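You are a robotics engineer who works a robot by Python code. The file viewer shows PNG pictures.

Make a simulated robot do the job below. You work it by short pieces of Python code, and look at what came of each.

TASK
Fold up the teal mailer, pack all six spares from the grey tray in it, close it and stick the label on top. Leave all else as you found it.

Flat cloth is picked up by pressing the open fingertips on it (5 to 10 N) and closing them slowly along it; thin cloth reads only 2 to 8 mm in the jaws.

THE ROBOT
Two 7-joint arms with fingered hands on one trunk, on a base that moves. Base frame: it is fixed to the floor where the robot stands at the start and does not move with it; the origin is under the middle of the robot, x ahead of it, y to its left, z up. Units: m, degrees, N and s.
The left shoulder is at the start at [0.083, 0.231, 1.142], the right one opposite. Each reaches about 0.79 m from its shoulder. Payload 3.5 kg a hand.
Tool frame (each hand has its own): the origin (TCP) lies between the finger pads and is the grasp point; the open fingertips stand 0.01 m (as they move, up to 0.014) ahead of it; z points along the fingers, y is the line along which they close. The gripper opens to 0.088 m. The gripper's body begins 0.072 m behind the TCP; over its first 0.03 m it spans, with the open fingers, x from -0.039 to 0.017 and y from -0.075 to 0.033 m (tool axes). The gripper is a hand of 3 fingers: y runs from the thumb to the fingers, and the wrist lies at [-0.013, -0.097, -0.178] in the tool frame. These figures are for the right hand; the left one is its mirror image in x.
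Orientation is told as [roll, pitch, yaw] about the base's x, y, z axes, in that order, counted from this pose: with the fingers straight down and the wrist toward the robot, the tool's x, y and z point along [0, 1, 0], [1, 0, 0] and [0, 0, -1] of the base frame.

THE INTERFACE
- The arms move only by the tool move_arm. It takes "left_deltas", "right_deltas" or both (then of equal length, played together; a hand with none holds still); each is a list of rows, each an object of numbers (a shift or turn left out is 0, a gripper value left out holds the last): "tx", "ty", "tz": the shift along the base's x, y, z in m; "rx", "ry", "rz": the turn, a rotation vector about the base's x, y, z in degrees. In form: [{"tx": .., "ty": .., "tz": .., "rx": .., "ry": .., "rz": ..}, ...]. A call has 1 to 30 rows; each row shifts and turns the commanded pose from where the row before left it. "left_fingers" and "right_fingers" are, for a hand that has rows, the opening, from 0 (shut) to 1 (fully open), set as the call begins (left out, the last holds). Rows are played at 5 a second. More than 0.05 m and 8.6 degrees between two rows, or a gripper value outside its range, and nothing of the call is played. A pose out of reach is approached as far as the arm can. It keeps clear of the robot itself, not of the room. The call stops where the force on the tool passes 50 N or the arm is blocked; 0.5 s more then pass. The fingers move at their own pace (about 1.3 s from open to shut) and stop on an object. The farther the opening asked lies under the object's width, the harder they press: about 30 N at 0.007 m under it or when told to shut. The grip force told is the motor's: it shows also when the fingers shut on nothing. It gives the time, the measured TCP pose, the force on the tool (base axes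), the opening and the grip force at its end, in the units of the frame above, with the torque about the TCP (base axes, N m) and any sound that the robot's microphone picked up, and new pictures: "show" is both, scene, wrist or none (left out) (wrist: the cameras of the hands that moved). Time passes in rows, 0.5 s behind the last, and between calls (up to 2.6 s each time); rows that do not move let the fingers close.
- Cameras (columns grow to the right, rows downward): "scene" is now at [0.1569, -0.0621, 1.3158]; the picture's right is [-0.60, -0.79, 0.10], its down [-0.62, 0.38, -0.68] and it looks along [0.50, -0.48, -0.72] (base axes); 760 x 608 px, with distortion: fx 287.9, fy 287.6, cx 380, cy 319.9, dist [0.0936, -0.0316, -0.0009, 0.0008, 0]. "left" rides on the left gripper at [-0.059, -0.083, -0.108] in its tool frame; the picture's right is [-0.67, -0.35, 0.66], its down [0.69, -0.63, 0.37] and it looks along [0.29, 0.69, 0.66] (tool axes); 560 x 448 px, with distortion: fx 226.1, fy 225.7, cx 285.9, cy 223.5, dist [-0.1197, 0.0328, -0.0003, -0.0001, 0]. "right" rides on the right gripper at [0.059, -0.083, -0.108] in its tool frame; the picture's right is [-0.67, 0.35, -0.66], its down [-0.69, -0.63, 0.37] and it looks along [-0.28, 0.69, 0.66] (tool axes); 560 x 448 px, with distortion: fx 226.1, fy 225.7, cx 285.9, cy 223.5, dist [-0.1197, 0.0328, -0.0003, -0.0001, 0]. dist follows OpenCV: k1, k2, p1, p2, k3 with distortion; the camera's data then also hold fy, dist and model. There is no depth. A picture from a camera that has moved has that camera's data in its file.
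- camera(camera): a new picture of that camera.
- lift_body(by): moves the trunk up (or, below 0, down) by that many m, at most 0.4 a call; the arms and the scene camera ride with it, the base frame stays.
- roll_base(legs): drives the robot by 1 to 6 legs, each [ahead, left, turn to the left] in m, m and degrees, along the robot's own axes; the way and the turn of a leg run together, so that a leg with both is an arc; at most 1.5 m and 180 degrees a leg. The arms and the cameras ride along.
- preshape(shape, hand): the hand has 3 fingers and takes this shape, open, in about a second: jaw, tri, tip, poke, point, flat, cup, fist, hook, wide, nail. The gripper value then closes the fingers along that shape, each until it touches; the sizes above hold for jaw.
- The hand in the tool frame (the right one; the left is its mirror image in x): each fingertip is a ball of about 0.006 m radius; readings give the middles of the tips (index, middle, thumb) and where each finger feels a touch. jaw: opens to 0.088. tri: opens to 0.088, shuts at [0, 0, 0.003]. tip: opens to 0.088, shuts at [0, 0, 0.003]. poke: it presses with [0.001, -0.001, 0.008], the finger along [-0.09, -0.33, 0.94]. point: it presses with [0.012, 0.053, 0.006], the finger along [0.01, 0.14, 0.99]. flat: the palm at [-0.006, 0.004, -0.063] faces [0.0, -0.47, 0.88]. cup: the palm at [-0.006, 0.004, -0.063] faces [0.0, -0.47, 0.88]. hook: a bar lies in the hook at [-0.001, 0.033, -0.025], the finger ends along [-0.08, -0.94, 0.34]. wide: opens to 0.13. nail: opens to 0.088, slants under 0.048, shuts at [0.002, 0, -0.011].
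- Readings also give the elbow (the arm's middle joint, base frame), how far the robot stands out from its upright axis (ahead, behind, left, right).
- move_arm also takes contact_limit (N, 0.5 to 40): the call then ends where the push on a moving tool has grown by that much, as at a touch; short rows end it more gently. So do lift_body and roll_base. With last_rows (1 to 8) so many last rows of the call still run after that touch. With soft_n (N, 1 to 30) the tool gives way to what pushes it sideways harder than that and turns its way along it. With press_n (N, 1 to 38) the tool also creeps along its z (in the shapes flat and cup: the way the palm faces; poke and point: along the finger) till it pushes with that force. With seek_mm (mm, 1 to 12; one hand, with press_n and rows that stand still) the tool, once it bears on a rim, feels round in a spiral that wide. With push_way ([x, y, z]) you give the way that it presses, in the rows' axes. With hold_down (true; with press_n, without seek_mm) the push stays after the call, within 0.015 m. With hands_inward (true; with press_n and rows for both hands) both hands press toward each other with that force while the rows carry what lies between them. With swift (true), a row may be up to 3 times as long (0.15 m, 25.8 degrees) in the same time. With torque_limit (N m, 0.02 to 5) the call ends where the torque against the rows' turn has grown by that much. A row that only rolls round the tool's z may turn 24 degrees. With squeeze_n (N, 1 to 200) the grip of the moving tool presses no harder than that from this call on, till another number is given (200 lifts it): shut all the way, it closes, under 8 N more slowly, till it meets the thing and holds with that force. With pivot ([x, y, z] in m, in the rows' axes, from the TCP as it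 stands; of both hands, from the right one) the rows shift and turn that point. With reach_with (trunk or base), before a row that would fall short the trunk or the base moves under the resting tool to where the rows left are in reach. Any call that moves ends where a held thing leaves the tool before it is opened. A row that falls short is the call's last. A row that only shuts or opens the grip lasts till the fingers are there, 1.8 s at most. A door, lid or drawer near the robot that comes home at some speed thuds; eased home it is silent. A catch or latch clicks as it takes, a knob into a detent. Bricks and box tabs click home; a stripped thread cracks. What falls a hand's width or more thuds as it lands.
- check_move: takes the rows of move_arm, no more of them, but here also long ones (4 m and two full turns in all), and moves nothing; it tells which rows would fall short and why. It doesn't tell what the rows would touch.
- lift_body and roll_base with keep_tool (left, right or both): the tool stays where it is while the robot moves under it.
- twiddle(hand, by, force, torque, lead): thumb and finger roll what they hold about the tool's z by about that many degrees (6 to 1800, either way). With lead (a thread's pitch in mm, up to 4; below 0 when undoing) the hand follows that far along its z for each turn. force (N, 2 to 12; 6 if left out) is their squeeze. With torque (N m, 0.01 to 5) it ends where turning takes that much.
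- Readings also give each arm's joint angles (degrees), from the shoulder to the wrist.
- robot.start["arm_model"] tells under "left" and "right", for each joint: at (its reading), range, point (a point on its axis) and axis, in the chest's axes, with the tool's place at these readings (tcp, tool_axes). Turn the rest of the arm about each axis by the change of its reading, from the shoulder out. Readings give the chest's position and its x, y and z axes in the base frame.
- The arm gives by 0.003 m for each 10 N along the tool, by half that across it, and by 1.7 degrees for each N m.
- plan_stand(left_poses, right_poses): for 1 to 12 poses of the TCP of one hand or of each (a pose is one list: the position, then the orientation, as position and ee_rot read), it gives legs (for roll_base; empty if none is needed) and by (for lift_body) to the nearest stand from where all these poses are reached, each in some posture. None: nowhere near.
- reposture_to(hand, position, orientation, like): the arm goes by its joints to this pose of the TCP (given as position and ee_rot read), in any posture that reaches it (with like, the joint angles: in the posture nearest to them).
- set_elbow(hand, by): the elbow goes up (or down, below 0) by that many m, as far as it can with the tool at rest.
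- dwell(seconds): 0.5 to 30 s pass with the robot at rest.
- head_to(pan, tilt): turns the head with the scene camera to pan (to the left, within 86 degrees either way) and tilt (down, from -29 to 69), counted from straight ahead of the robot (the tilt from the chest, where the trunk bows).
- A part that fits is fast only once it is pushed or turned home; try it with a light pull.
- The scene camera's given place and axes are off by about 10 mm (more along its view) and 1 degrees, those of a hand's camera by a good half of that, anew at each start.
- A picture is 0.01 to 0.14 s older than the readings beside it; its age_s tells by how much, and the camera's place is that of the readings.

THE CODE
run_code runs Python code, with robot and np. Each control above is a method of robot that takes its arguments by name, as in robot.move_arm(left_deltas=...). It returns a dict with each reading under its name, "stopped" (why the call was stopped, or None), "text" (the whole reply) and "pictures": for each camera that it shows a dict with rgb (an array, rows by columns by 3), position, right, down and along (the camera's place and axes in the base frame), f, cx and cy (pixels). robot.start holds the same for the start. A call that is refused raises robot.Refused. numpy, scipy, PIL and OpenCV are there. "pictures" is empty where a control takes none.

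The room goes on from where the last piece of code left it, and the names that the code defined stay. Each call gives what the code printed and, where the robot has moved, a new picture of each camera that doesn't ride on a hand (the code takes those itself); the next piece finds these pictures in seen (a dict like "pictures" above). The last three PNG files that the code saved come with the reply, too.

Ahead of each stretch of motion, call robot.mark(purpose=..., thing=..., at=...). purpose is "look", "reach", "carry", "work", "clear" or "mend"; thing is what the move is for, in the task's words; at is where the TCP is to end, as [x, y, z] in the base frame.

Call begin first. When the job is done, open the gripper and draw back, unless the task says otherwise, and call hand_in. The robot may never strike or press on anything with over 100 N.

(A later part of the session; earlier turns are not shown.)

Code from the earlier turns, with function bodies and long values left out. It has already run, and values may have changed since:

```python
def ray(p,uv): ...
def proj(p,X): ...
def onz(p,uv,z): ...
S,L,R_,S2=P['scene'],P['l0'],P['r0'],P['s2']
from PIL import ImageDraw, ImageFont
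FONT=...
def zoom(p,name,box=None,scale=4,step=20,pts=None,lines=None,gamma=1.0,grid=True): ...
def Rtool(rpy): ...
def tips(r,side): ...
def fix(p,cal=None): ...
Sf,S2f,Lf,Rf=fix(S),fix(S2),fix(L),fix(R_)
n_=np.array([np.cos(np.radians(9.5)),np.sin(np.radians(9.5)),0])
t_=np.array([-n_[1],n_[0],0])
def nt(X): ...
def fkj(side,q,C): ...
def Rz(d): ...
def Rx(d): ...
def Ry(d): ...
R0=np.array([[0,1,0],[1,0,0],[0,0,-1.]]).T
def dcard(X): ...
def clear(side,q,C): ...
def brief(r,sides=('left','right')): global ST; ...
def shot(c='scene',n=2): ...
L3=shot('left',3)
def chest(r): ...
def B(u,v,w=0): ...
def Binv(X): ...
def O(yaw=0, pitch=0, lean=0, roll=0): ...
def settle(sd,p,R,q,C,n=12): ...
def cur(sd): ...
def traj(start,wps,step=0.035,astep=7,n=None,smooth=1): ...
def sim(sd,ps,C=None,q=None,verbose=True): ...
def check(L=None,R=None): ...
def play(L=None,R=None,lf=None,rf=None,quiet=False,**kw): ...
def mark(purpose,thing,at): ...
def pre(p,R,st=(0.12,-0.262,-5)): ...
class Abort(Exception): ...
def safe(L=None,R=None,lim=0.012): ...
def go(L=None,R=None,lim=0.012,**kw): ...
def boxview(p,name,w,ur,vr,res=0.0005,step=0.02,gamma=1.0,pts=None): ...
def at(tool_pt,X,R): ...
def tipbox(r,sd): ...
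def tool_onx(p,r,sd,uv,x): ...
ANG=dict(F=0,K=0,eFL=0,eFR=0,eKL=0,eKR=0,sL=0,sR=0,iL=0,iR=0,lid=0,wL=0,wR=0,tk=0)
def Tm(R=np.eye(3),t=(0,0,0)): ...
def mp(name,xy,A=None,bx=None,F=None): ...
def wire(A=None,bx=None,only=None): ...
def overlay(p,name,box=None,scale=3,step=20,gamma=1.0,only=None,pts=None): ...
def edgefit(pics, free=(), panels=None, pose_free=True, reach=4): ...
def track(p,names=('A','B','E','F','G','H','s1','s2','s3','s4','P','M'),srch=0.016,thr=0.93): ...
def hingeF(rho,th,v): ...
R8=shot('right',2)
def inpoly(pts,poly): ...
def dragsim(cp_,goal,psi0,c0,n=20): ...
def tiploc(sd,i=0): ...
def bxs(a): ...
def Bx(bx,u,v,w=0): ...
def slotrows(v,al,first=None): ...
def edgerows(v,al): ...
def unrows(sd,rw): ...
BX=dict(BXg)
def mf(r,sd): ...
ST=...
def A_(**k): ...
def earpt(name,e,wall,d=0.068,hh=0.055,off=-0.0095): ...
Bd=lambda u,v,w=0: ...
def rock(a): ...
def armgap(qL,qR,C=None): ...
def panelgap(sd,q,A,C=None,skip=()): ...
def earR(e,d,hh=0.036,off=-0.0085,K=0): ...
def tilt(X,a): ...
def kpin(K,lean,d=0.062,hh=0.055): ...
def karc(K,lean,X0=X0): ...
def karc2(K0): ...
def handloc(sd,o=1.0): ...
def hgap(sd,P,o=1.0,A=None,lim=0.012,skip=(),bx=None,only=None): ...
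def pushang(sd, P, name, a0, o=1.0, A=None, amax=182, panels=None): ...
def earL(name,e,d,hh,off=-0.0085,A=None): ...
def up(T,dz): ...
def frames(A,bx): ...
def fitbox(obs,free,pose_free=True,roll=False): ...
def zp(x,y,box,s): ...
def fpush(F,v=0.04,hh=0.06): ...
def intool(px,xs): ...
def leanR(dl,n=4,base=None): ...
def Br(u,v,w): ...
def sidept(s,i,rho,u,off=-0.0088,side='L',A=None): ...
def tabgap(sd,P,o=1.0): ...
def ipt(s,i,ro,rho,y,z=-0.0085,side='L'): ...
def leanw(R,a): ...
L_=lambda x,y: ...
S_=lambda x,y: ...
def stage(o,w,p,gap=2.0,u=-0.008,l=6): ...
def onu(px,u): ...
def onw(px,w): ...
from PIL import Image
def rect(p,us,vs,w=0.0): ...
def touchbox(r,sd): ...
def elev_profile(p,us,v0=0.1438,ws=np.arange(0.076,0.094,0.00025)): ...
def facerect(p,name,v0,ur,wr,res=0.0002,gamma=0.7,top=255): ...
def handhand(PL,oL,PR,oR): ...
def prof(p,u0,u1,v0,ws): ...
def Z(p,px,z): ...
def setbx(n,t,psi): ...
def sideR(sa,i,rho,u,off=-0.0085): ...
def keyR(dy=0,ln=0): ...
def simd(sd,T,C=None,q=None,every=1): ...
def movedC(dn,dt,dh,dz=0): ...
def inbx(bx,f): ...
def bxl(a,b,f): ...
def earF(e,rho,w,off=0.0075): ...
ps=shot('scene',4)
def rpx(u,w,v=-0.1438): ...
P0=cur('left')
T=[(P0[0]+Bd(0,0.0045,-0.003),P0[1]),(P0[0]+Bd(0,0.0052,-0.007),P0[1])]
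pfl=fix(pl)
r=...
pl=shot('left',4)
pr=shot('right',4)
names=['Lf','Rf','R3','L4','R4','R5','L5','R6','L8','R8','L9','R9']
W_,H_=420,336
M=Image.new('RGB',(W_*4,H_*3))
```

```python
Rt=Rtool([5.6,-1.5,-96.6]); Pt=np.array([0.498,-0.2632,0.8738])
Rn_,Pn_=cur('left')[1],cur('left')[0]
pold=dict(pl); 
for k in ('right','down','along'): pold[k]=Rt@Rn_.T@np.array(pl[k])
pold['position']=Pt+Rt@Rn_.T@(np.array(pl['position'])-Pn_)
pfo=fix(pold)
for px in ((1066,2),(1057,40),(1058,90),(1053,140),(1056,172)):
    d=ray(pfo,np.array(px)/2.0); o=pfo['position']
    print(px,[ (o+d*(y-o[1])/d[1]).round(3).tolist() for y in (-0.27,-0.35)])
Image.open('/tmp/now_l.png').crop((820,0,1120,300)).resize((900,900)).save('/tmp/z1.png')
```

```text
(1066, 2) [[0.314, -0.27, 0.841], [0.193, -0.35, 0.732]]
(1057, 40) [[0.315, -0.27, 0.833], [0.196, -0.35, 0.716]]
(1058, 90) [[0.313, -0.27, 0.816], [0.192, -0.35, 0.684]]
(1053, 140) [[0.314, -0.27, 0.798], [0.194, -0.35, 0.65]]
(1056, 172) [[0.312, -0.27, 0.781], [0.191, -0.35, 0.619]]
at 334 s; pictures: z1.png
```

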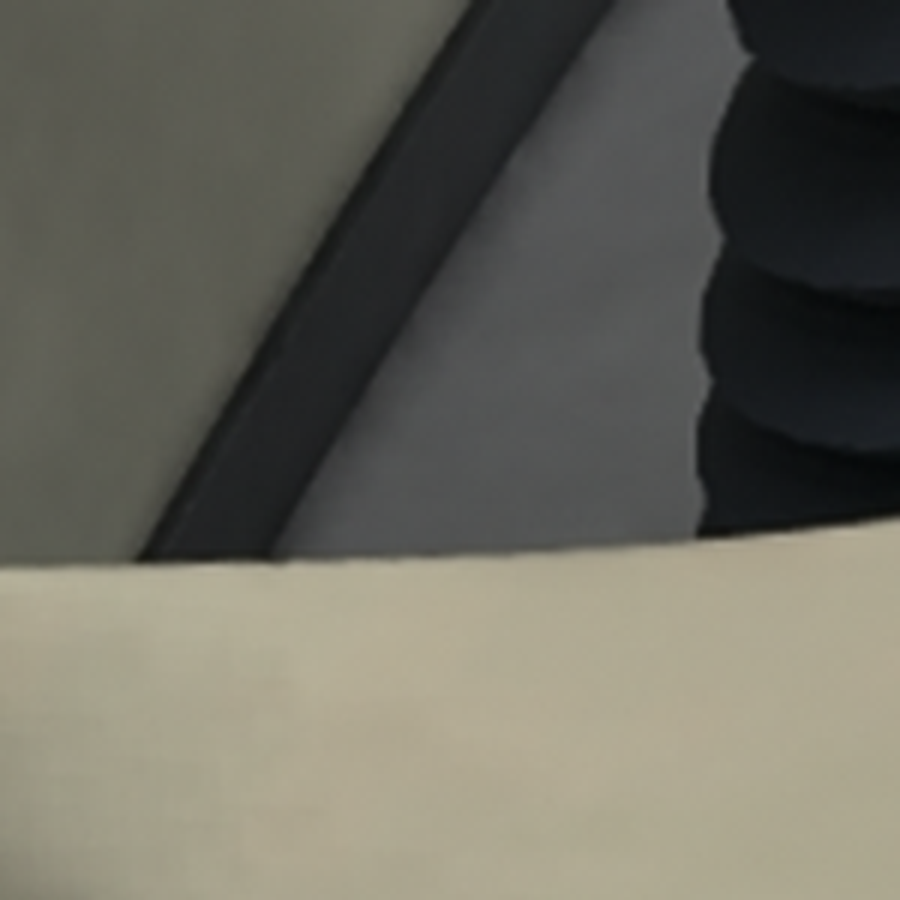

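```python
bx_,by_,bh_=ST['robot x, y, heading']
for z,ee in ((0.9,[0,0,9.5]),(1.25,[0,-30,9.5])):
  for n in (0.8,0.86,0.92,0.98,1.05,1.15,1.3):
    X=n*n_+0.05*t_; a=robot.plan_stand(left_poses=[[float(X[0]),float(X[1]),z]+ee])
    legs=a.get('legs'); 
    if legs:
        p=np.array([bx_,by_,0]); h=bh_
        for l in legs: p=p+Rz(h)@np.array([l[0],l[1],0]); h+=l[2]
        print(z,n,legs,a.get('by'),'-> n,t,h',nt(p)[:2],h)
    else: print(z,n,a['text'][:200])
```

```text
0.9 0.8 [[0.075, 0.0, 0.0]] -0.2 -> n,t,h [ 0.036 -0.181] -11.2
0.9 0.86 [[0.15, 0.0, 0.0]] -0.2 -> n,t,h [ 0.106 -0.208] -11.2
0.9 0.92 [[0.225, 0.075, 0.0]] -0.1 -> n,t,h [ 0.203 -0.164] -11.2
0.9 0.98 [[0.15, 0.225, 0.0], [0.0, 0.0, -30.0]] -0.1 -> n,t,h [0.186 0.003] -41.2
0.9 1.05 [[0.15, 0.225, 0.0], [0.0, 0.0, -30.0]] -0.1 -> n,t,h [0.186 0.003] -41.2
0.9 1.15 legs: None
by: None
0.9 1.3 legs: None
by: None
1.25 0.8 [[0.075, 0.0, 0.0]] 0.0 -> n,t,h [ 0.036 -0.181] -11.2
1.25 0.86 [[0.15, 0.0, 0.0]] 0.0 -> n,t,h [ 0.106 -0.208] -11.2
1.25 0.92 [[0.15, 0.15, 0.0]] 0.0 -> n,t,h [ 0.159 -0.067] -11.2
1.25 0.98 [[0.225, 0.075, 0.0], [0.0, 0.0, -15.0]] -0.1 -> n,t,h [ 0.203 -0.164] -26.2
1.25 1.05 [[0.15, 0.225, 0.0], [0.0, 0.0, -30.0]] -0.1 -> n,t,h [0.186 0.003] -41.2
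1.25 1.15 legs: None
by: None
1.25 1.3 legs: None
by: None
at 334 s; pictures: scene
```

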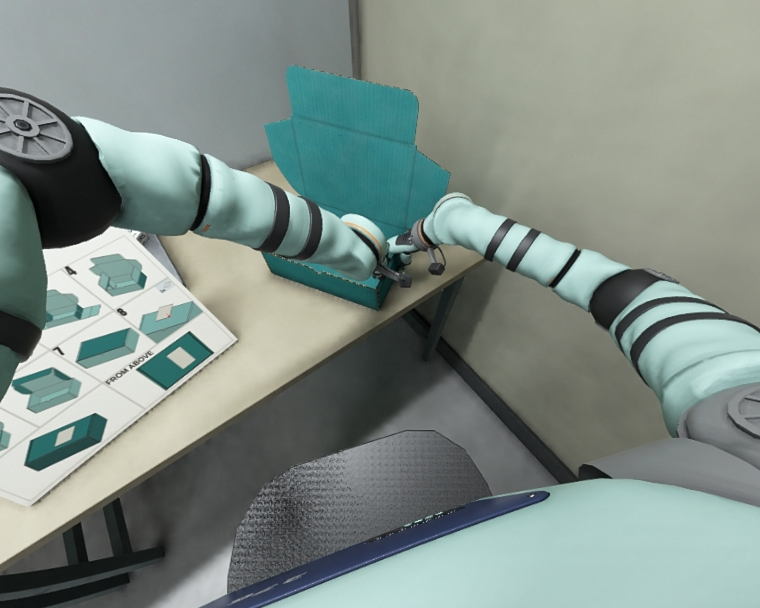

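```python
for n,t in ((0.6,0.9),(0.6,1.3),(0.95,0.6),(1.0,0.5),(-0.9,0.2)):
    X=n*n_+t*t_; a=robot.plan_stand(left_poses=[[float(X[0]),float(X[1]),0.95,0,0,9.5]]); legs=a.get('legs')
    if legs:
        p=np.array([bx_,by_,0]); h=bh_
        for l in legs: p=p+Rz(h)@np.array([l[0],l[1],0]); h+=l[2]
        print(n,t,legs,a.get('by'),'-> n,t,h',nt(p)[:2],h)
    else: print(n,t,a['text'][:200])
zoom(R8,'/tmp/z1.png',scale=2,step=40,gamma=0.6)
zoom(L3,'/tmp/z2.png',box=(400,280,560,448),scale=5,step=20,gamma=0.7)
```

```text
0.6 0.9 [[0.0, 0.525, 0.0]] 0.0 -> n,t,h [0.151 0.336] -11.2
0.6 1.3 [[-0.225, 0.9, 0.0]] -0.1 -> n,t,h [0.074 0.767] -11.2
0.95 0.6 [[0.075, 0.525, 0.0]] -0.1 -> n,t,h [0.222 0.31 ] -11.2
1.0 0.5 [[0.0, 0.6, 0.0], [0.0, 0.0, -30.0]] -0.1 -> n,t,h [0.178 0.407] -41.2
-0.9 0.2 [[-0.675, -0.075, 0.0]] 0.0 -> n,t,h [-0.692  0.014] -11.2
at 334 s; pictures: scene, z1.png, z2.png
```

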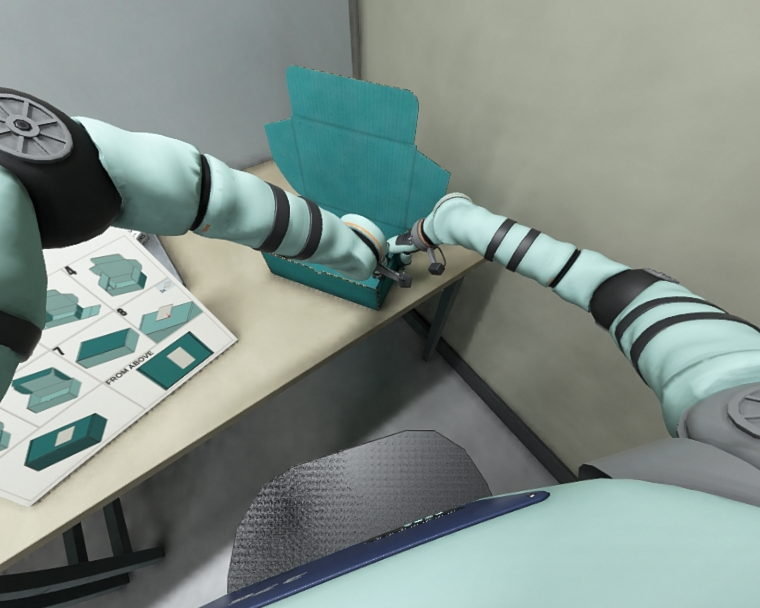

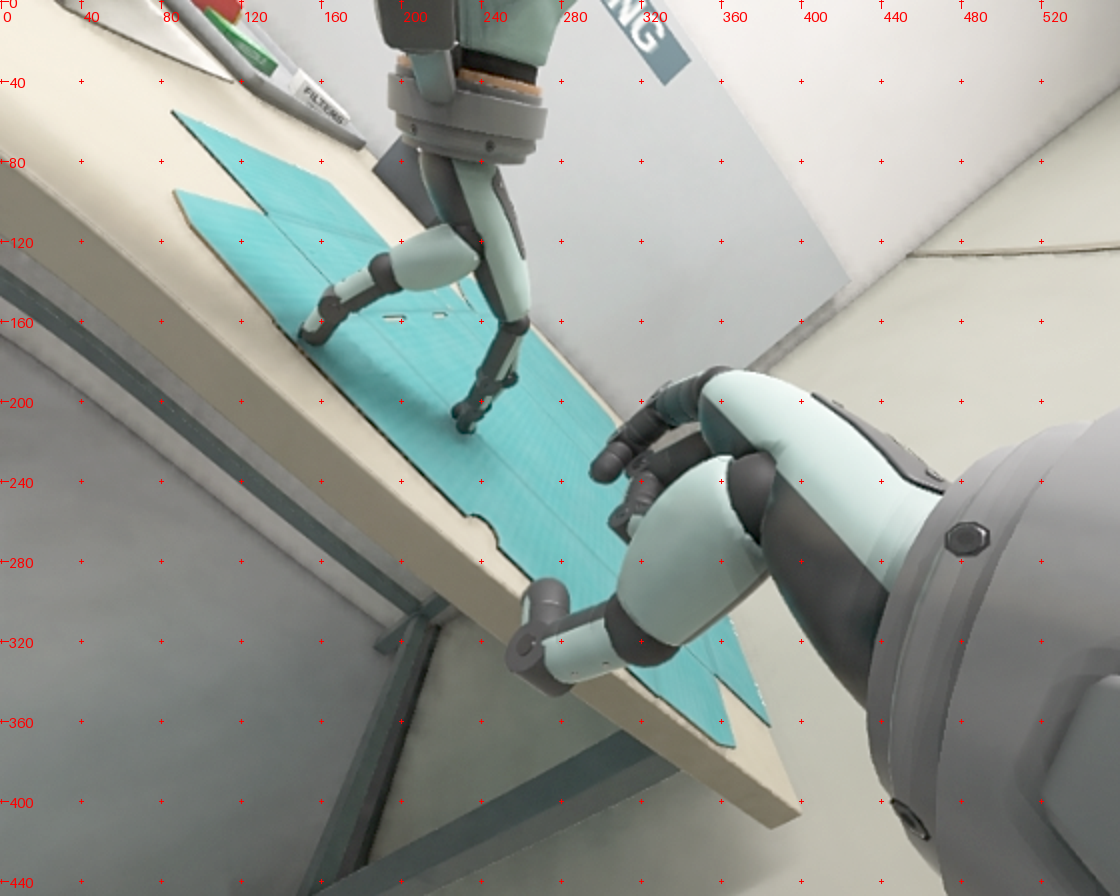

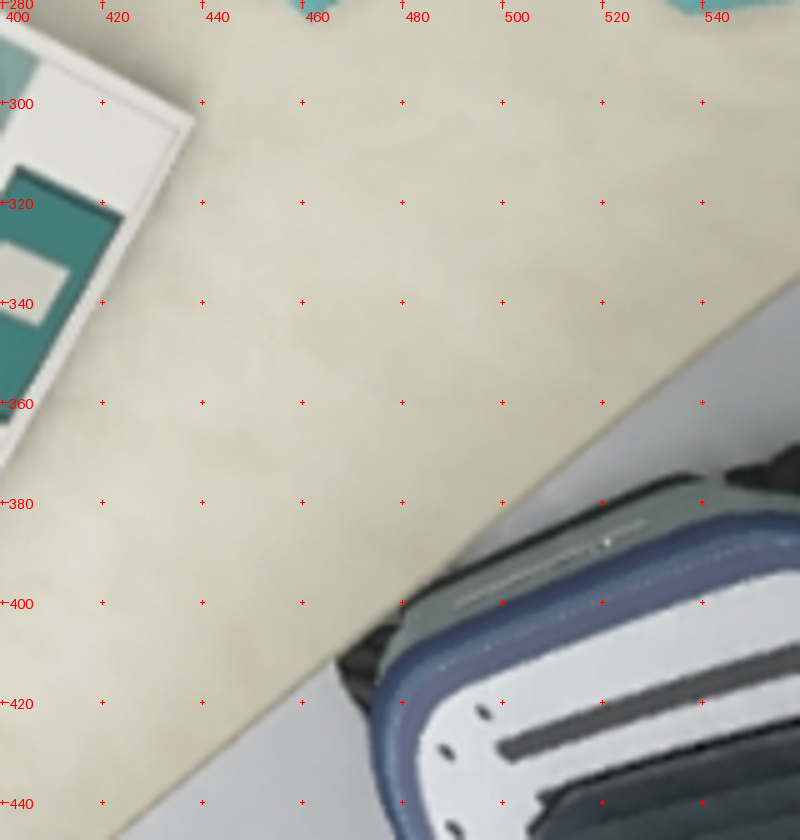

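```python
for px in ((500,400),(520,388),(500,429),(510,441),(540,428),(555,424)):
    print(px,[onz(fix(L3),np.array(px),z).round(3).tolist() for z in (0.2,0.3,0.6,0.85)])
pf_=fix(ps)
b=np.array([bx_,by_,0])
for px in ((410,431),(330,445),(260,480),(470,470),(540,495),(300,575),(420,530)):
    print(px,[((onz(pf_,np.array(px),z)-b)@Rz(bh_)).round(3).tolist() for z in (0.3,0.85,1.1,1.25)])
print(((pf_['position']-b)@Rz(bh_)).round(3))
M=Image.new('RGB',(1520,608)); M.paste(Image.fromarray(Sf['rgb']),(0,0)); M.paste(Image.fromarray(S2['rgb']),(760,0)); M.save('/tmp/z1.png')
```

```text
(500, 400) [[0.22, 0.038, 0.2], [0.235, 0.028, 0.3], [0.279, -0.004, 0.6], [0.315, -0.03, 0.85]]
(520, 388) [[0.227, -0.041, 0.2], [0.241, -0.045, 0.3], [0.283, -0.056, 0.6], [0.318, -0.066, 0.85]]
(500, 429) [[0.164, 0.104, 0.2], [0.183, 0.088, 0.3], [0.241, 0.041, 0.6], [0.289, 0.001, 0.85]]
(510, 441) [[0.137, 0.104, 0.2], [0.158, 0.089, 0.3], [0.223, 0.041, 0.6], [0.277, 0.001, 0.85]]
(540, 428) [[0.143, 0.004, 0.2], [0.164, -0.003, 0.3], [0.227, -0.026, 0.6], [0.28, -0.045, 0.85]]
(555, 424) [[0.143, -0.037, 0.2], [0.164, -0.041, 0.3], [0.227, -0.054, 0.6], [0.28, -0.064, 0.85]]
(410, 431) [[0.258, -0.189, 0.3], [0.183, -0.107, 0.85], [0.149, -0.07, 1.1], [0.129, -0.047, 1.25]]
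(330, 445) [[0.292, 0.098, 0.3], [0.2, 0.039, 0.85], [0.159, 0.012, 1.1], [0.134, -0.004, 1.25]]
(260, 480) [[0.254, 0.337, 0.3], [0.181, 0.16, 0.85], [0.148, 0.079, 1.1], [0.128, 0.031, 1.25]]
(470, 470) [[0.09, -0.344, 0.3], [0.098, -0.185, 0.85], [0.102, -0.113, 1.1], [0.104, -0.07, 1.25]]
(540, 495) [[-0.03, -0.529, 0.3], [0.037, -0.279, 0.85], [0.068, -0.166, 1.1], [0.086, -0.098, 1.25]]
(300, 575) [[-0.015, 0.239, 0.3], [0.045, 0.11, 0.85], [0.072, 0.052, 1.1], [0.088, 0.017, 1.25]]
(420, 530) [[-0.015, -0.125, 0.3], [0.045, -0.075, 0.85], [0.072, -0.052, 1.1], [0.088, -0.038, 1.25]]
[ 0.106 -0.022  1.416]
at 334 s; pictures: z1.png
```

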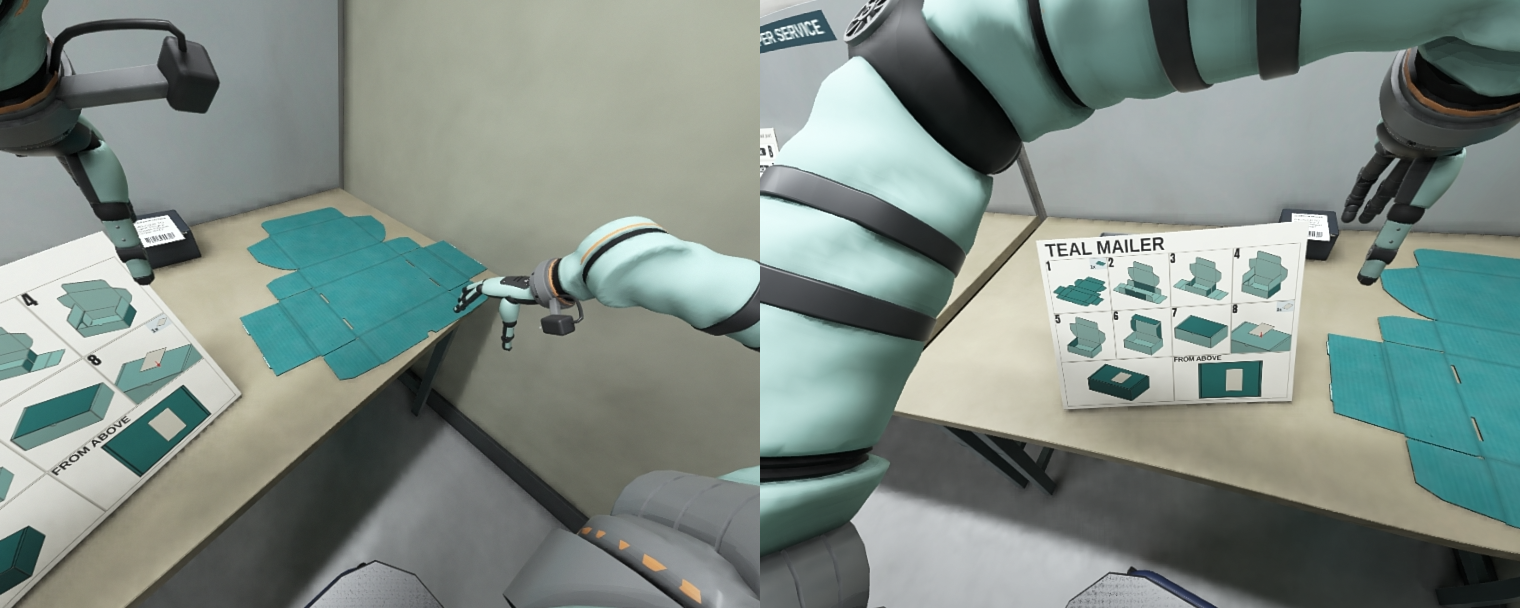

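```python
Cn=chest(ST); bx_,by_,bh_=ST['robot x, y, heading']; b0=np.array([bx_,by_,0]); print(nt(b0))
def standAt(n,t,h,dz=0):
    b=n*n_+t*t_; return (b+Rz(h-bh_)@(Cn[0]-b0)+[0,0,dz],Rz(h-bh_)@Cn[1])
def OB(yaw,pitch=0,roll=0): return Rz(yaw)@Ry(-pitch)@Rx(roll)@R0
def NT(n,t,z): return n*n_+t*t_+np.array([0,0,z])
SP={'filters':(0.863,-0.047),'seals':(0.844,0.11),'red':(0.775,0.055),'green':(0.762,-0.014),'blue':(0.717,0.115),'metal':(0.84,0.256)}
def bestq(sd,p,R,C,seeds):
    out=[]
    for q0 in seeds:
        q,e=settle(sd,p,R,np.array(q0,float),C,8)
        if e<0.003: out.append((q,clear(sd,q,C)))
    return out
seeds=[[100,40,-100,70,60,-40,60],[110,60,-120,70,20,10,60]]
for st in ((0.095,-0.11,-33,0),(0.095,-0.11,-33,0.06),(0.095,-0.05,-35,0.03)):
    C=standAt(*st); print(st,'L shoulder',nt(fkj('left',np.array(seeds[0],float),C)[2][1]))
    for k,(n,t) in SP.items():
        s_=''
        for yaw in (-60,-30,0,30,60):
            o=bestq('left',NT(n,t,0.875),OB(yaw),C,seeds)
            s_+=' %d:%s'%(yaw,'/'.join('%.3f'%c['card'] for q,c in o) or '--')
        print('  ',k,s_)
    for v in (-0.08,0.08):
        o=bestq('left',B(0,v,0.03),O(0,0,0),C,seeds); print('   box',v,[(q.round(0).tolist(),round(c['card'],3)) for q,c in o])
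```

```text
[-0.034 -0.155  0.   ]
(0.095, -0.11, -33, 0) L shoulder [0.285 0.03  1.262]
   filters  -60:-0.009/-0.009 -30:0.066/0.066 0:0.033/0.039 30:0.003/0.005 60:-0.024/-0.029
   seals  -60:-- -30:0.060/0.059 0:0.070/0.071 30:0.046/0.047 60:0.027/0.023
   red  -60:0.067/0.065 -30:0.056/0.056 0:0.031/0.032 30:0.021/0.022 60:0.014/0.013
   green  -60:0.065/0.061 -30:0.039/0.041 0:0.014/0.015 30:0.003/0.004 60:-0.005/-0.007
   blue  -60:0.054/0.057 -30:0.024/0.030 0:0.010/0.010 30:0.000/0.001 60:0.005/0.005
   metal  -60:-- -30:-- 0:0.047/0.047 30:0.062/0.062 60:0.045/0.045
   box -0.08 [([58.0, 19.0, -67.0, 83.0, 48.0, -80.0, 86.0], np.float64(0.025)), ([66.0, 21.0, -77.0, 83.0, 52.0, -75.0, 92.0], np.float64(0.031))]
   box 0.08 [([57.0, 41.0, -68.0, 88.0, 54.0, -63.0, 71.0], np.float64(-0.028)), ([67.0, 44.0, -83.0, 88.0, 55.0, -55.0, 79.0], np.float64(0.005))]
(0.095, -0.11, -33, 0.06) L shoulder [0.285 0.03  1.322]
   filters  -60:-- -30:0.058/0.057 0:0.046/0.044 30:0.014/0.010 60:-0.003/-0.006
   seals  -60:-- -30:0.046/0.046 0:0.072/0.072 30:0.051/0.049 60:0.032/0.024
   red  -60:0.064/0.064 -30:0.057/0.057 0:0.034/0.034 30:0.023/0.022 60:0.016/0.010
   green  -60:0.063/0.060 -30:0.042/0.042 0:0.016/0.016 30:0.003/0.001 60:-0.006/-0.014
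   blue  -60:0.053/0.059 -30:0.021/0.021 0:0.012/0.012 30:0.002/0.002 60:0.001/0.005
   metal  -60:-- -30:-- 0:0.032/0.029 30:0.072/0.072 60:0.048/0.044
   box -0.08 [([53.0, 15.0, -68.0, 73.0, 39.0, -71.0, 81.0], np.float64(0.06)), ([57.0, 16.0, -73.0, 73.0, 41.0, -69.0, 85.0], np.float64(0.061))]
   box 0.08 [([52.0, 36.0, -69.0, 79.0, 47.0, -55.0, 67.0], np.float64(0.007)), ([57.0, 38.0, -76.0, 79.0, 47.0, -52.0, 72.0], np.float64(0.018))]
(0.095, -0.05, -35, 0.03) L shoulder [0.29  0.084 1.292]
   filters  -60:-- -30:0.072/0.072 0:0.036/0.039 30:0.003/0.001 60:-0.011/-0.014
   seals  -60:0.015/0.014 -30:0.075/0.074 0:0.074/0.075 30:0.054/0.053 60:0.027/0.018
   red  -60:0.081/0.077 -30:0.065/0.065 0:0.039/0.040 30:0.028/0.028 60:0.018/0.012
   green  -60:0.077/0.071 -30:0.046/0.048 0:0.021/0.021 30:0.008/0.007 60:-0.007/-0.018
   blue  -60:0.063/0.068 -30:0.036/0.038 0:0.016/0.017 30:0.007/0.007 60:0.002/0.008
   metal  -60:-- -30:0.029/0.041 0:0.077/0.075 30:0.077/0.078 60:0.061/0.058
   box -0.08 [([60.0, 8.0, -64.0, 60.0, 43.0, -69.0, 76.0], np.float64(0.073)), ([66.0, 10.0, -74.0, 60.0, 49.0, -65.0, 82.0], np.float64(0.076))]
   box 0.08 [([58.0, 31.0, -66.0, 70.0, 52.0, -58.0, 65.0], np.float64(-0.003)), ([66.0, 33.0, -81.0, 71.0, 55.0, -51.0, 73.0], np.float64(0.019))]
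at 334 s; pictures: none, as the robot has not moved
```

```python
BX['c']=BX['c']+Bd(0,0.002,0)
tg=(0.095,-0.06,-34.0); DZ=0.05
bT=tg[0]*n_+tg[1]*t_; dh=tg[2]-bh_
def pre(P): return (b0+Rz(-dh)@(P[0]-bT)-[0,0,DZ],Rz(-dh)@P[1])
PLpost=(NT(0.60,-0.13,1.175),OB(-20,0)); PRpost=(NT(0.215,-0.555,1.03),OB(0,10))
PLpre,PRpre=pre(PLpost),pre(PRpost); print(nt(PLpre[0]),nt(PRpre[0]))
L0,R0c=cur('left'),cur('right')
TL=[(L0[0]+[0,0,0.004],L0[1])]+traj((L0[0]+[0,0,0.004],L0[1]),[(L0[0]+Bd(-0.03,0.03,0.06),L0[1]),PLpre],step=0.035,astep=7)
TR=[R0c]*3+traj(R0c,[(R0c[0]+Bd(0,0,0.085),R0c[1]),(R0c[0]+Bd(-0.02,-0.07,0.105),O(82,6,3)),PRpre],step=0.03,astep=7)
print(len(TL),len(TR))
qL=np.array(ST['left_joint angles'],float); qR=np.array(ST['right_joint angles'],float)
for k in range(max(len(TL),len(TR))):
    a=TL[min(k,len(TL)-1)]; b=TR[min(k,len(TR)-1)]; qL=sim('left',[a],q=qL,verbose=False); qR=sim('right',[b],q=qR,verbose=False)
    print(k,handhand(a,min(1,(k+2)/6),b,0.4)[0],armgap(qL,qR)[0],hgap('right',b,0.4,lim=0.01),qL.round(0),qR.round(0),round(clear('left',qL,Cn)['card'],3),round(clear('right',qR,Cn)['wall'],3))
for f in np.linspace(0,1,6):
    b=b0*(1-f)+bT*f; C=(b+Rz(dh*f)@(Cn[0]-b0)+[0,0,DZ],Rz(dh*f)@Cn[1])
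    print(round(f,1),{k:round(float(v),3) for k,v in clear('left',qL,C).items()},{k:round(float(v),3) for k,v in clear('right',qR,C).items()},nt(fkj('left',qL,C)[0]),nt(fkj('right',qR,C)[0]),panelgap('left',qL,ANG,C),panelgap('right',qR,ANG,C))
```

```text
[ 0.459 -0.024  1.125] [ 0.268 -0.565  0.98 ]
15 11
0 19.9 0.04 {'tR': (5.8, 'knuck'), 'iR': (6.4, 'knuck')} [ 105.   10. -113.   80.   69.  -45.  102.] [ 41.  45. -42.  84.  84. -59.  -8.] 0.265 0.177
1 39.3 0.065 {'tR': (5.8, 'knuck'), 'iR': (6.4, 'knuck')} [ 105.   17. -109.   87.   70.  -49.  101.] [ 41.  45. -42.  84.  84. -58.  -8.] 0.258 0.176
2 61.4 0.095 {'tR': (5.8, 'knuck'), 'iR': (6.4, 'knuck')} [ 105.   23. -105.   94.   71.  -53.  101.] [ 41.  45. -43.  84.  84. -58.  -8.] 0.251 0.176
3 79.3 0.12 {'iR': (8.5, 'middle0')} [ 104.   30. -102.  101.   71.  -59.  104.] [ 43.  47. -42.  87.  85. -61.  -4.] 0.24 0.167
4 101.4 0.138 {'iR': (9.5, 'index0')} [102.  36. -99. 107.  71. -65. 107.] [ 45.  50. -42.  90.  88. -64.  -1.] 0.229 0.16
5 138.9 0.166 {} [100.  42. -97. 112.  72. -70. 109.] [ 45.  53. -41.  95.  89. -65.   3.] 0.22 0.149
6 185.7 0.206 {} [ 97.  48. -93. 117.  74. -75. 111.] [ 42.  58. -40. 101.  89. -63.   7.] 0.212 0.136
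7 237.8 0.244 {} [ 95.  53. -90. 122.  76. -80. 112.] [ 38.  64. -37. 107.  87. -60.  11.] 0.199 0.126
8 283.4 0.283 {} [ 92.  59. -86. 125.  78. -84. 113.] [ 32.  69. -35. 113.  84. -55.  15.] 0.183 0.118
9 324.1 0.324 {} [ 89.  65. -82. 129.  80. -87. 113.] [ 26.  73. -32. 118.  80. -50.  20.] 0.17 0.115
10 365.9 0.34 {} [ 86.  71. -78. 131.  83. -90. 112.] [ 18.  78. -29. 122.  74. -44.  25.] 0.16 0.115
11 394.2 0.34 {} [ 82.  76. -73. 133.  86. -91. 111.] [ 18.  78. -29. 122.  74. -44.  25.] 0.153 0.114
12 422.8 0.34 {} [ 78.  82. -68. 134.  88. -92. 110.] [ 18.  78. -30. 122.  74. -43.  26.] 0.146 0.114
13 451.7 0.341 {} [ 74.  87. -62. 134.  91. -92. 107.] [ 19.  79. -30. 122.  74. -43.  26.] 0.14 0.113
14 480.9 0.341 {} [ 69.  93. -57. 134.  93. -92. 105.] [ 19.  79. -30. 122.  74. -43.  26.] 0.135 0.113
0.0 {'wall': 0.77, 'card': 0.172, 'table': 0.366, 'back': 0.543} {'wall': 0.113, 'card': 0.507, 'table': 0.233, 'back': 0.747} [ 0.459 -0.024  1.175] [ 0.268 -0.565  1.03 ] {} {}
0.2 {'wall': 0.758, 'card': 0.157, 'table': 0.366, 'back': 0.509} {'wall': 0.141, 'card': 0.513, 'table': 0.236, 'back': 0.755} [ 0.493 -0.044  1.175] [ 0.261 -0.568  1.03 ] {} {}
0.4 {'wall': 0.744, 'card': 0.145, 'table': 0.366, 'back': 0.477} {'wall': 0.172, 'card': 0.517, 'table': 0.24, 'back': 0.765} [ 0.525 -0.065  1.175] [ 0.251 -0.569  1.03 ] {} {}
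0.6 {'wall': 0.731, 'card': 0.136, 'table': 0.366, 'back': 0.449} {'wall': 0.206, 'card': 0.52, 'table': 0.245, 'back': 0.776} [ 0.553 -0.087  1.175] [ 0.24  -0.568  1.03 ] {} {}
0.8 {'wall': 0.718, 'card': 0.128, 'table': 0.366, 'back': 0.424} {'wall': 0.244, 'card': 0.522, 'table': 0.251, 'back': 0.788} [ 0.578 -0.109  1.175] [ 0.228 -0.563  1.03 ] {} {}
1.0 {'wall': 0.705, 'card': 0.123, 'table': 0.366, 'back': 0.402} {'wall': 0.267, 'card': 0.522, 'table': 0.257, 'back': 0.801} [ 0.6   -0.13   1.175] [ 0.215 -0.555  1.03 ] {} {}
at 334 s; pictures: none, as the robot has not moved
```

```python
PLpost=(NT(0.64,-0.14,1.18),OB(-20,0)); PLpre=pre(PLpost); print(nt(PLpre[0]))
TL=[(L0[0]+[0,0,0.004],L0[1])]+traj((L0[0]+[0,0,0.004],L0[1]),[(L0[0]+Bd(-0.03,0.03,0.06),L0[1]),PLpre],step=0.035,astep=7)
TL=[TL[0]]+up(TL[1:],0.012)
print(min(dcard(np.array([P[0] for P in TL]))))
mark('clear','teal mailer: folded, let go',PLpre[0])
r=go(L=TL,R=TR,lf=1.0,rf=0.45)
ps=shot('scene',4); overlay(ps,'/tmp/z1.png',box=(240,50,500,345),scale=3.6,step=20,gamma=0.7)
```

```text
[ 0.499 -0.017  1.13 ]
0.09247955157860169
sim left 16 rows err 0.000 margin 17 {'wall': 0.394, 'card': 0.122, 'table': 0.138, 'back': 0.503} [ 67.  90. -51. 124.  96. -92.  96.] [0.24 0.31 1.3 ]
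sim right 11 rows err 0.000 margin 22 {'wall': 0.115, 'card': 0.368, 'table': 0.076, 'back': 0.605} [ 18.  78. -29. 122.  74. -44.  25.] [-0.01 -0.7   1.18]
t 337.9 stopped: None
  left [0.4941, 0.0664, 1.1289] [0.3, 0.4, 2.8] F [-0.4, -0.2, 0.1] T [0.02, 0.0, 0.03] gap 0.0822 0.0 jaw
    q [124.3, 92.2, -121.4, 125.8, 88.6, -68.6, 95.8] elb [0.2281, 0.2926, 1.3908] {'wall': 0.78, 'card': 0.113, 'table': 0.322, 'back': 0.505}
  right [0.3562, -0.5129, 0.9804] [0.0, -9.7, 22.9] F [-0.2, -0.1, 0.0] T [0.06, -0.02, 0.01] gap 0.039 0.0 jaw
    q [14.2, 75.1, -22.7, 122.9, 75.7, -48.8, 24.4] elb [-0.0151, -0.6947, 1.1624] {'wall': 0.12, 'card': 0.488, 'table': 0.19, 'back': 0.749}
  >> left joints allow a turn about the tool's z of: [110.0, -80.0]
  >> right joints allow a turn about the tool's z of: [90.0, -260.0]
    box left [-0.3599  0.2107  0.2769] miss mm [ -1.2   1.  -13.1]
    box right [-0.0228 -0.2801  0.1284] miss mm [-1.6 -0.4  0.4]
at 338 s; pictures: scene, z1.png
```

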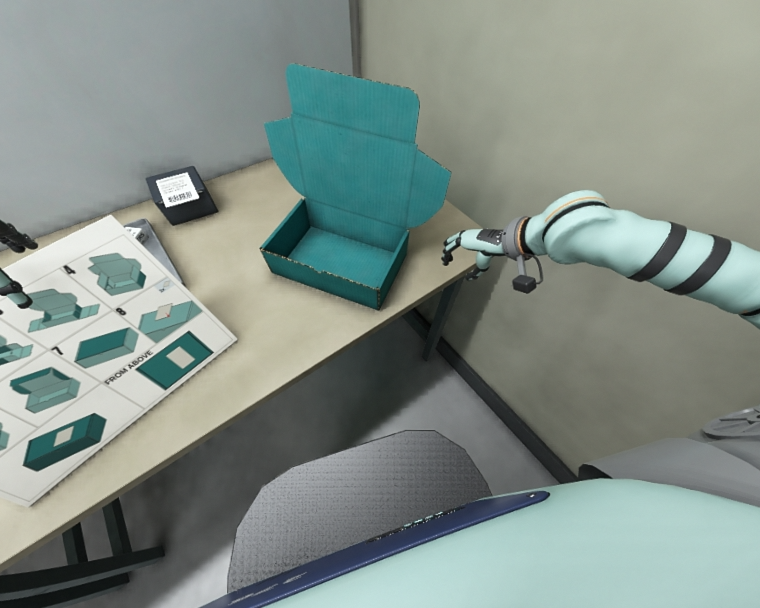

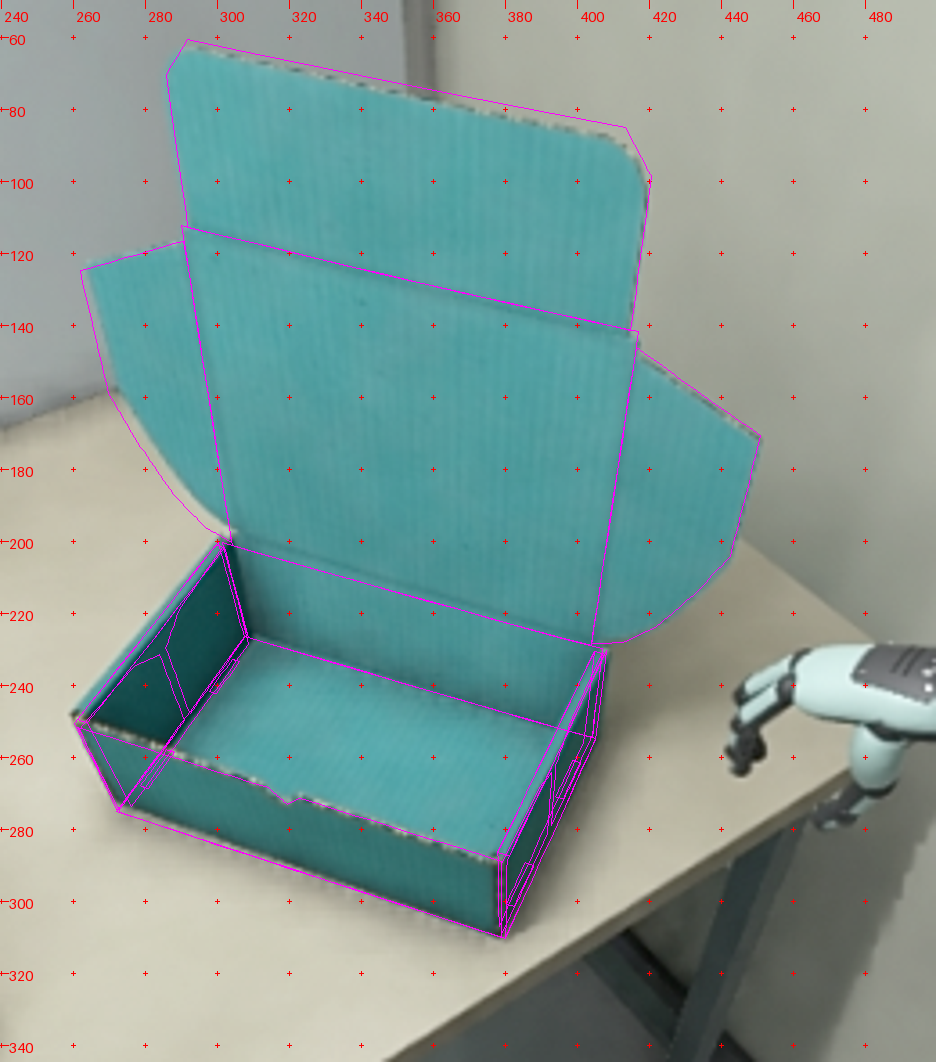

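```python
mark('reach','spares in the grey tray: stand near the table',PLpost[0])
r=robot.lift_body(by=0.05); brief(r,[]); print(r['left_position'],r['right_position'],r['chest position'])
D=bT-b0; leg=Rz(-(bh_+dh/2))@D/0.993
r=robot.roll_base(legs=[[round(float(leg[0])-0.002,4),round(float(leg[1]),4),round(dh,1)]]); brief(r); print(r['robot x, y, heading'],nt(np.array(r['robot x, y, heading'][:2]+[0])),r['chest position'])
ps=shot('scene',4); overlay(ps,'/tmp/z1.png',scale=1.8,step=40,gamma=0.8)
pl=shot('left',4); zoom(pl,'/tmp/z2.png',scale=2.2,step=40)
```

```text
t 339.1 stopped: None
[0.4947, 0.067, 1.1791] [0.3595, -0.5132, 1.0276] [-0.0257, -0.1571, 1.2926]
t 341.3 stopped: None
  left [0.6517, -0.0272, 1.179] [-0.1, 0.3, -19.8] F [0.0, 0.1, -0.4] T [0.0, 0.0, -0.02] gap 0.0822 0.1 jaw
    q [85.3, 92.2, -78.1, 124.4, 91.4, -81.2, 95.7] elb [0.5045, 0.2983, 1.3875] {'wall': 0.702, 'card': 0.125, 'table': 0.371, 'back': 0.363}
  right [0.3043, -0.5096, 1.03] [-0.5, -9.9, 0.5] F [-0.1, 0.6, -0.4] T [-0.01, 0.03, 0.0] gap 0.039 0.0 jaw
    q [21.5, 79.7, -35.1, 121.1, 72.8, -41.1, 26.5] elb [-0.1055, -0.5432, 1.2376] {'wall': 0.271, 'card': 0.518, 'table': 0.258, 'back': 0.8}
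[0.1025, -0.0464, -33.3] [ 0.093 -0.063  0.   ] [0.0852, -0.0336, 1.2917]
at 341 s; pictures: scene, z1.png, z2.png
```

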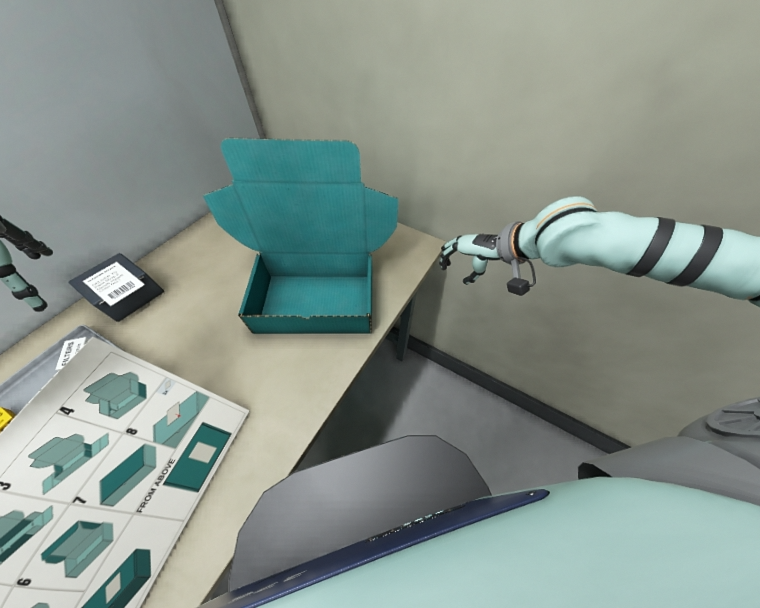

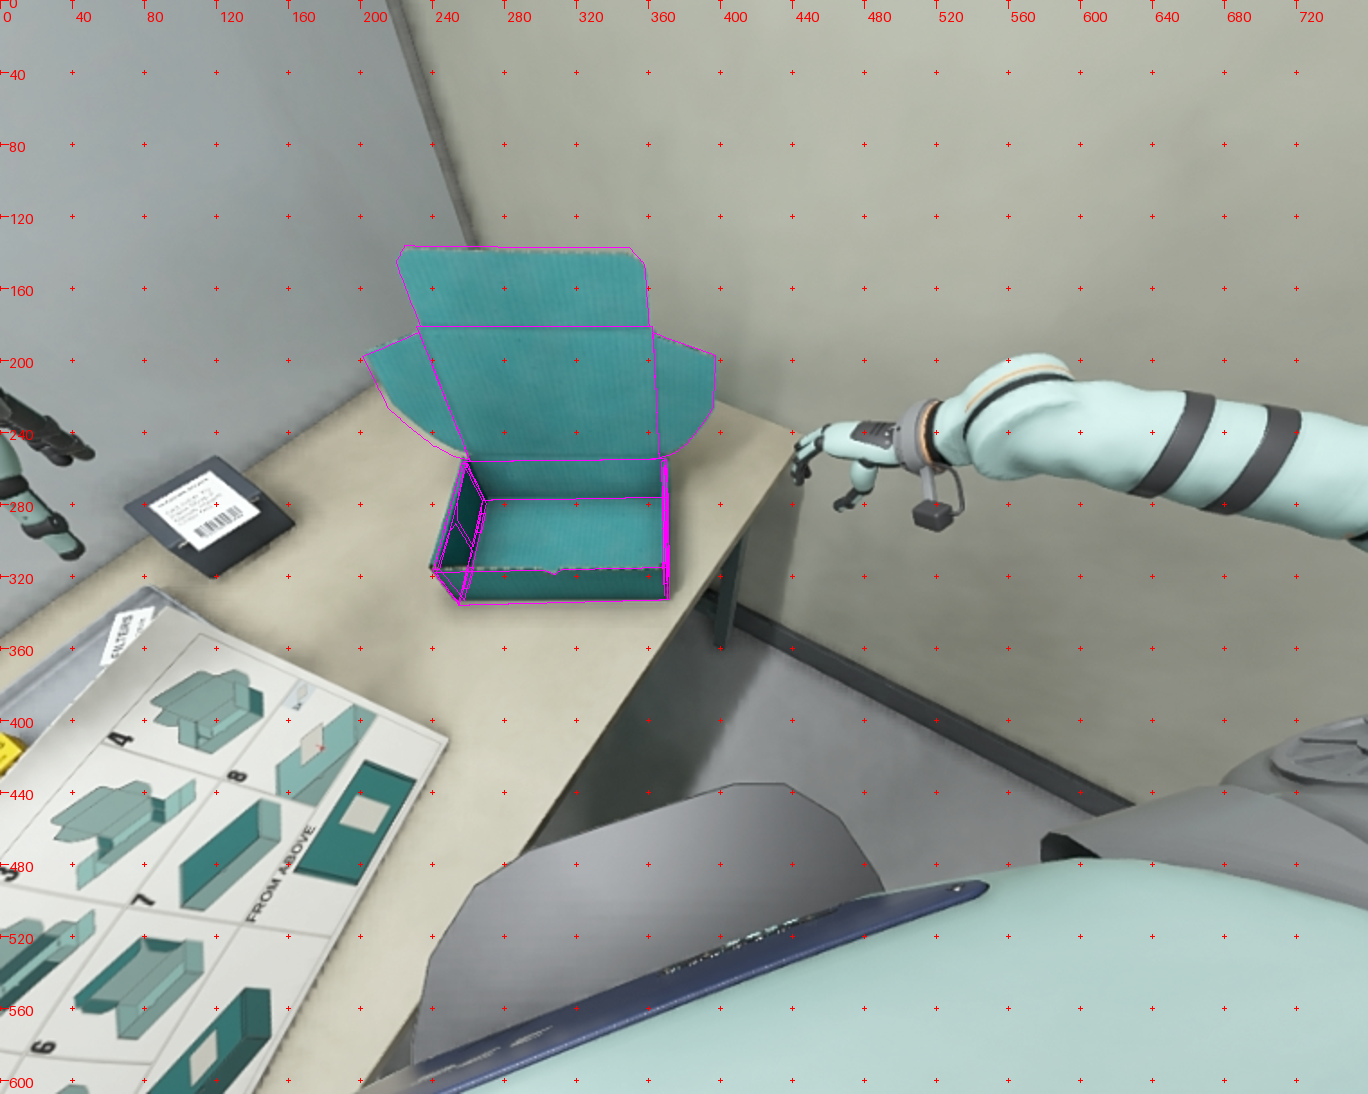

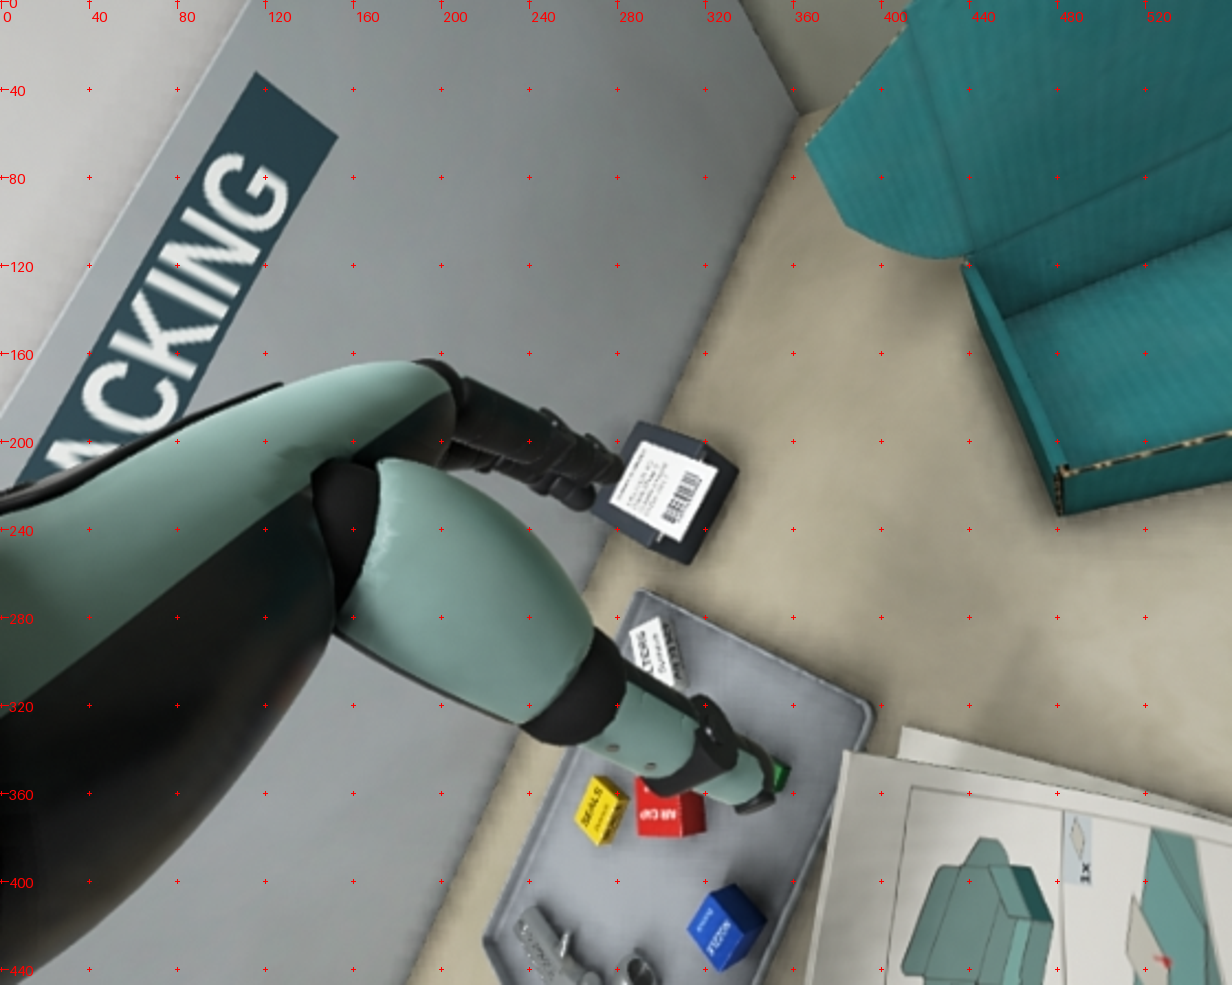

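```python
TP1=shot('left',12)
zoom(TP1,'/tmp/z1.png',box=(205,335,365,448),scale=8,step=10,gamma=0.8)
zoom(TP1,'/tmp/z2.png',box=(260,180,400,330),scale=7,step=10,gamma=0.8)
for nm,px,z in (('tray far left',(219,427),0.87),('tray far right',(290,268),0.87),('tray near right',(397,322),0.87),('metal top',(240,414),0.87),('round',(290,440),0.875),('blue',(327,423),0.89),('seals',(271,366),0.885),('red',(300,369),0.895)):
    print(nm,nt(onz(fix(TP1),np.array(px),z)))
```

```text
tray far left [0.919 0.333 0.87 ]
tray far right [ 0.921 -0.097  0.87 ]
tray near right [ 0.658 -0.101  0.87 ]
metal top [0.877 0.257 0.87 ]
round [0.74  0.186 0.875]
blue [0.687 0.098 0.89 ]
seals [0.843 0.104 0.885]
red [0.772 0.058 0.895]
at 341 s; pictures: z1.png, z2.png
```

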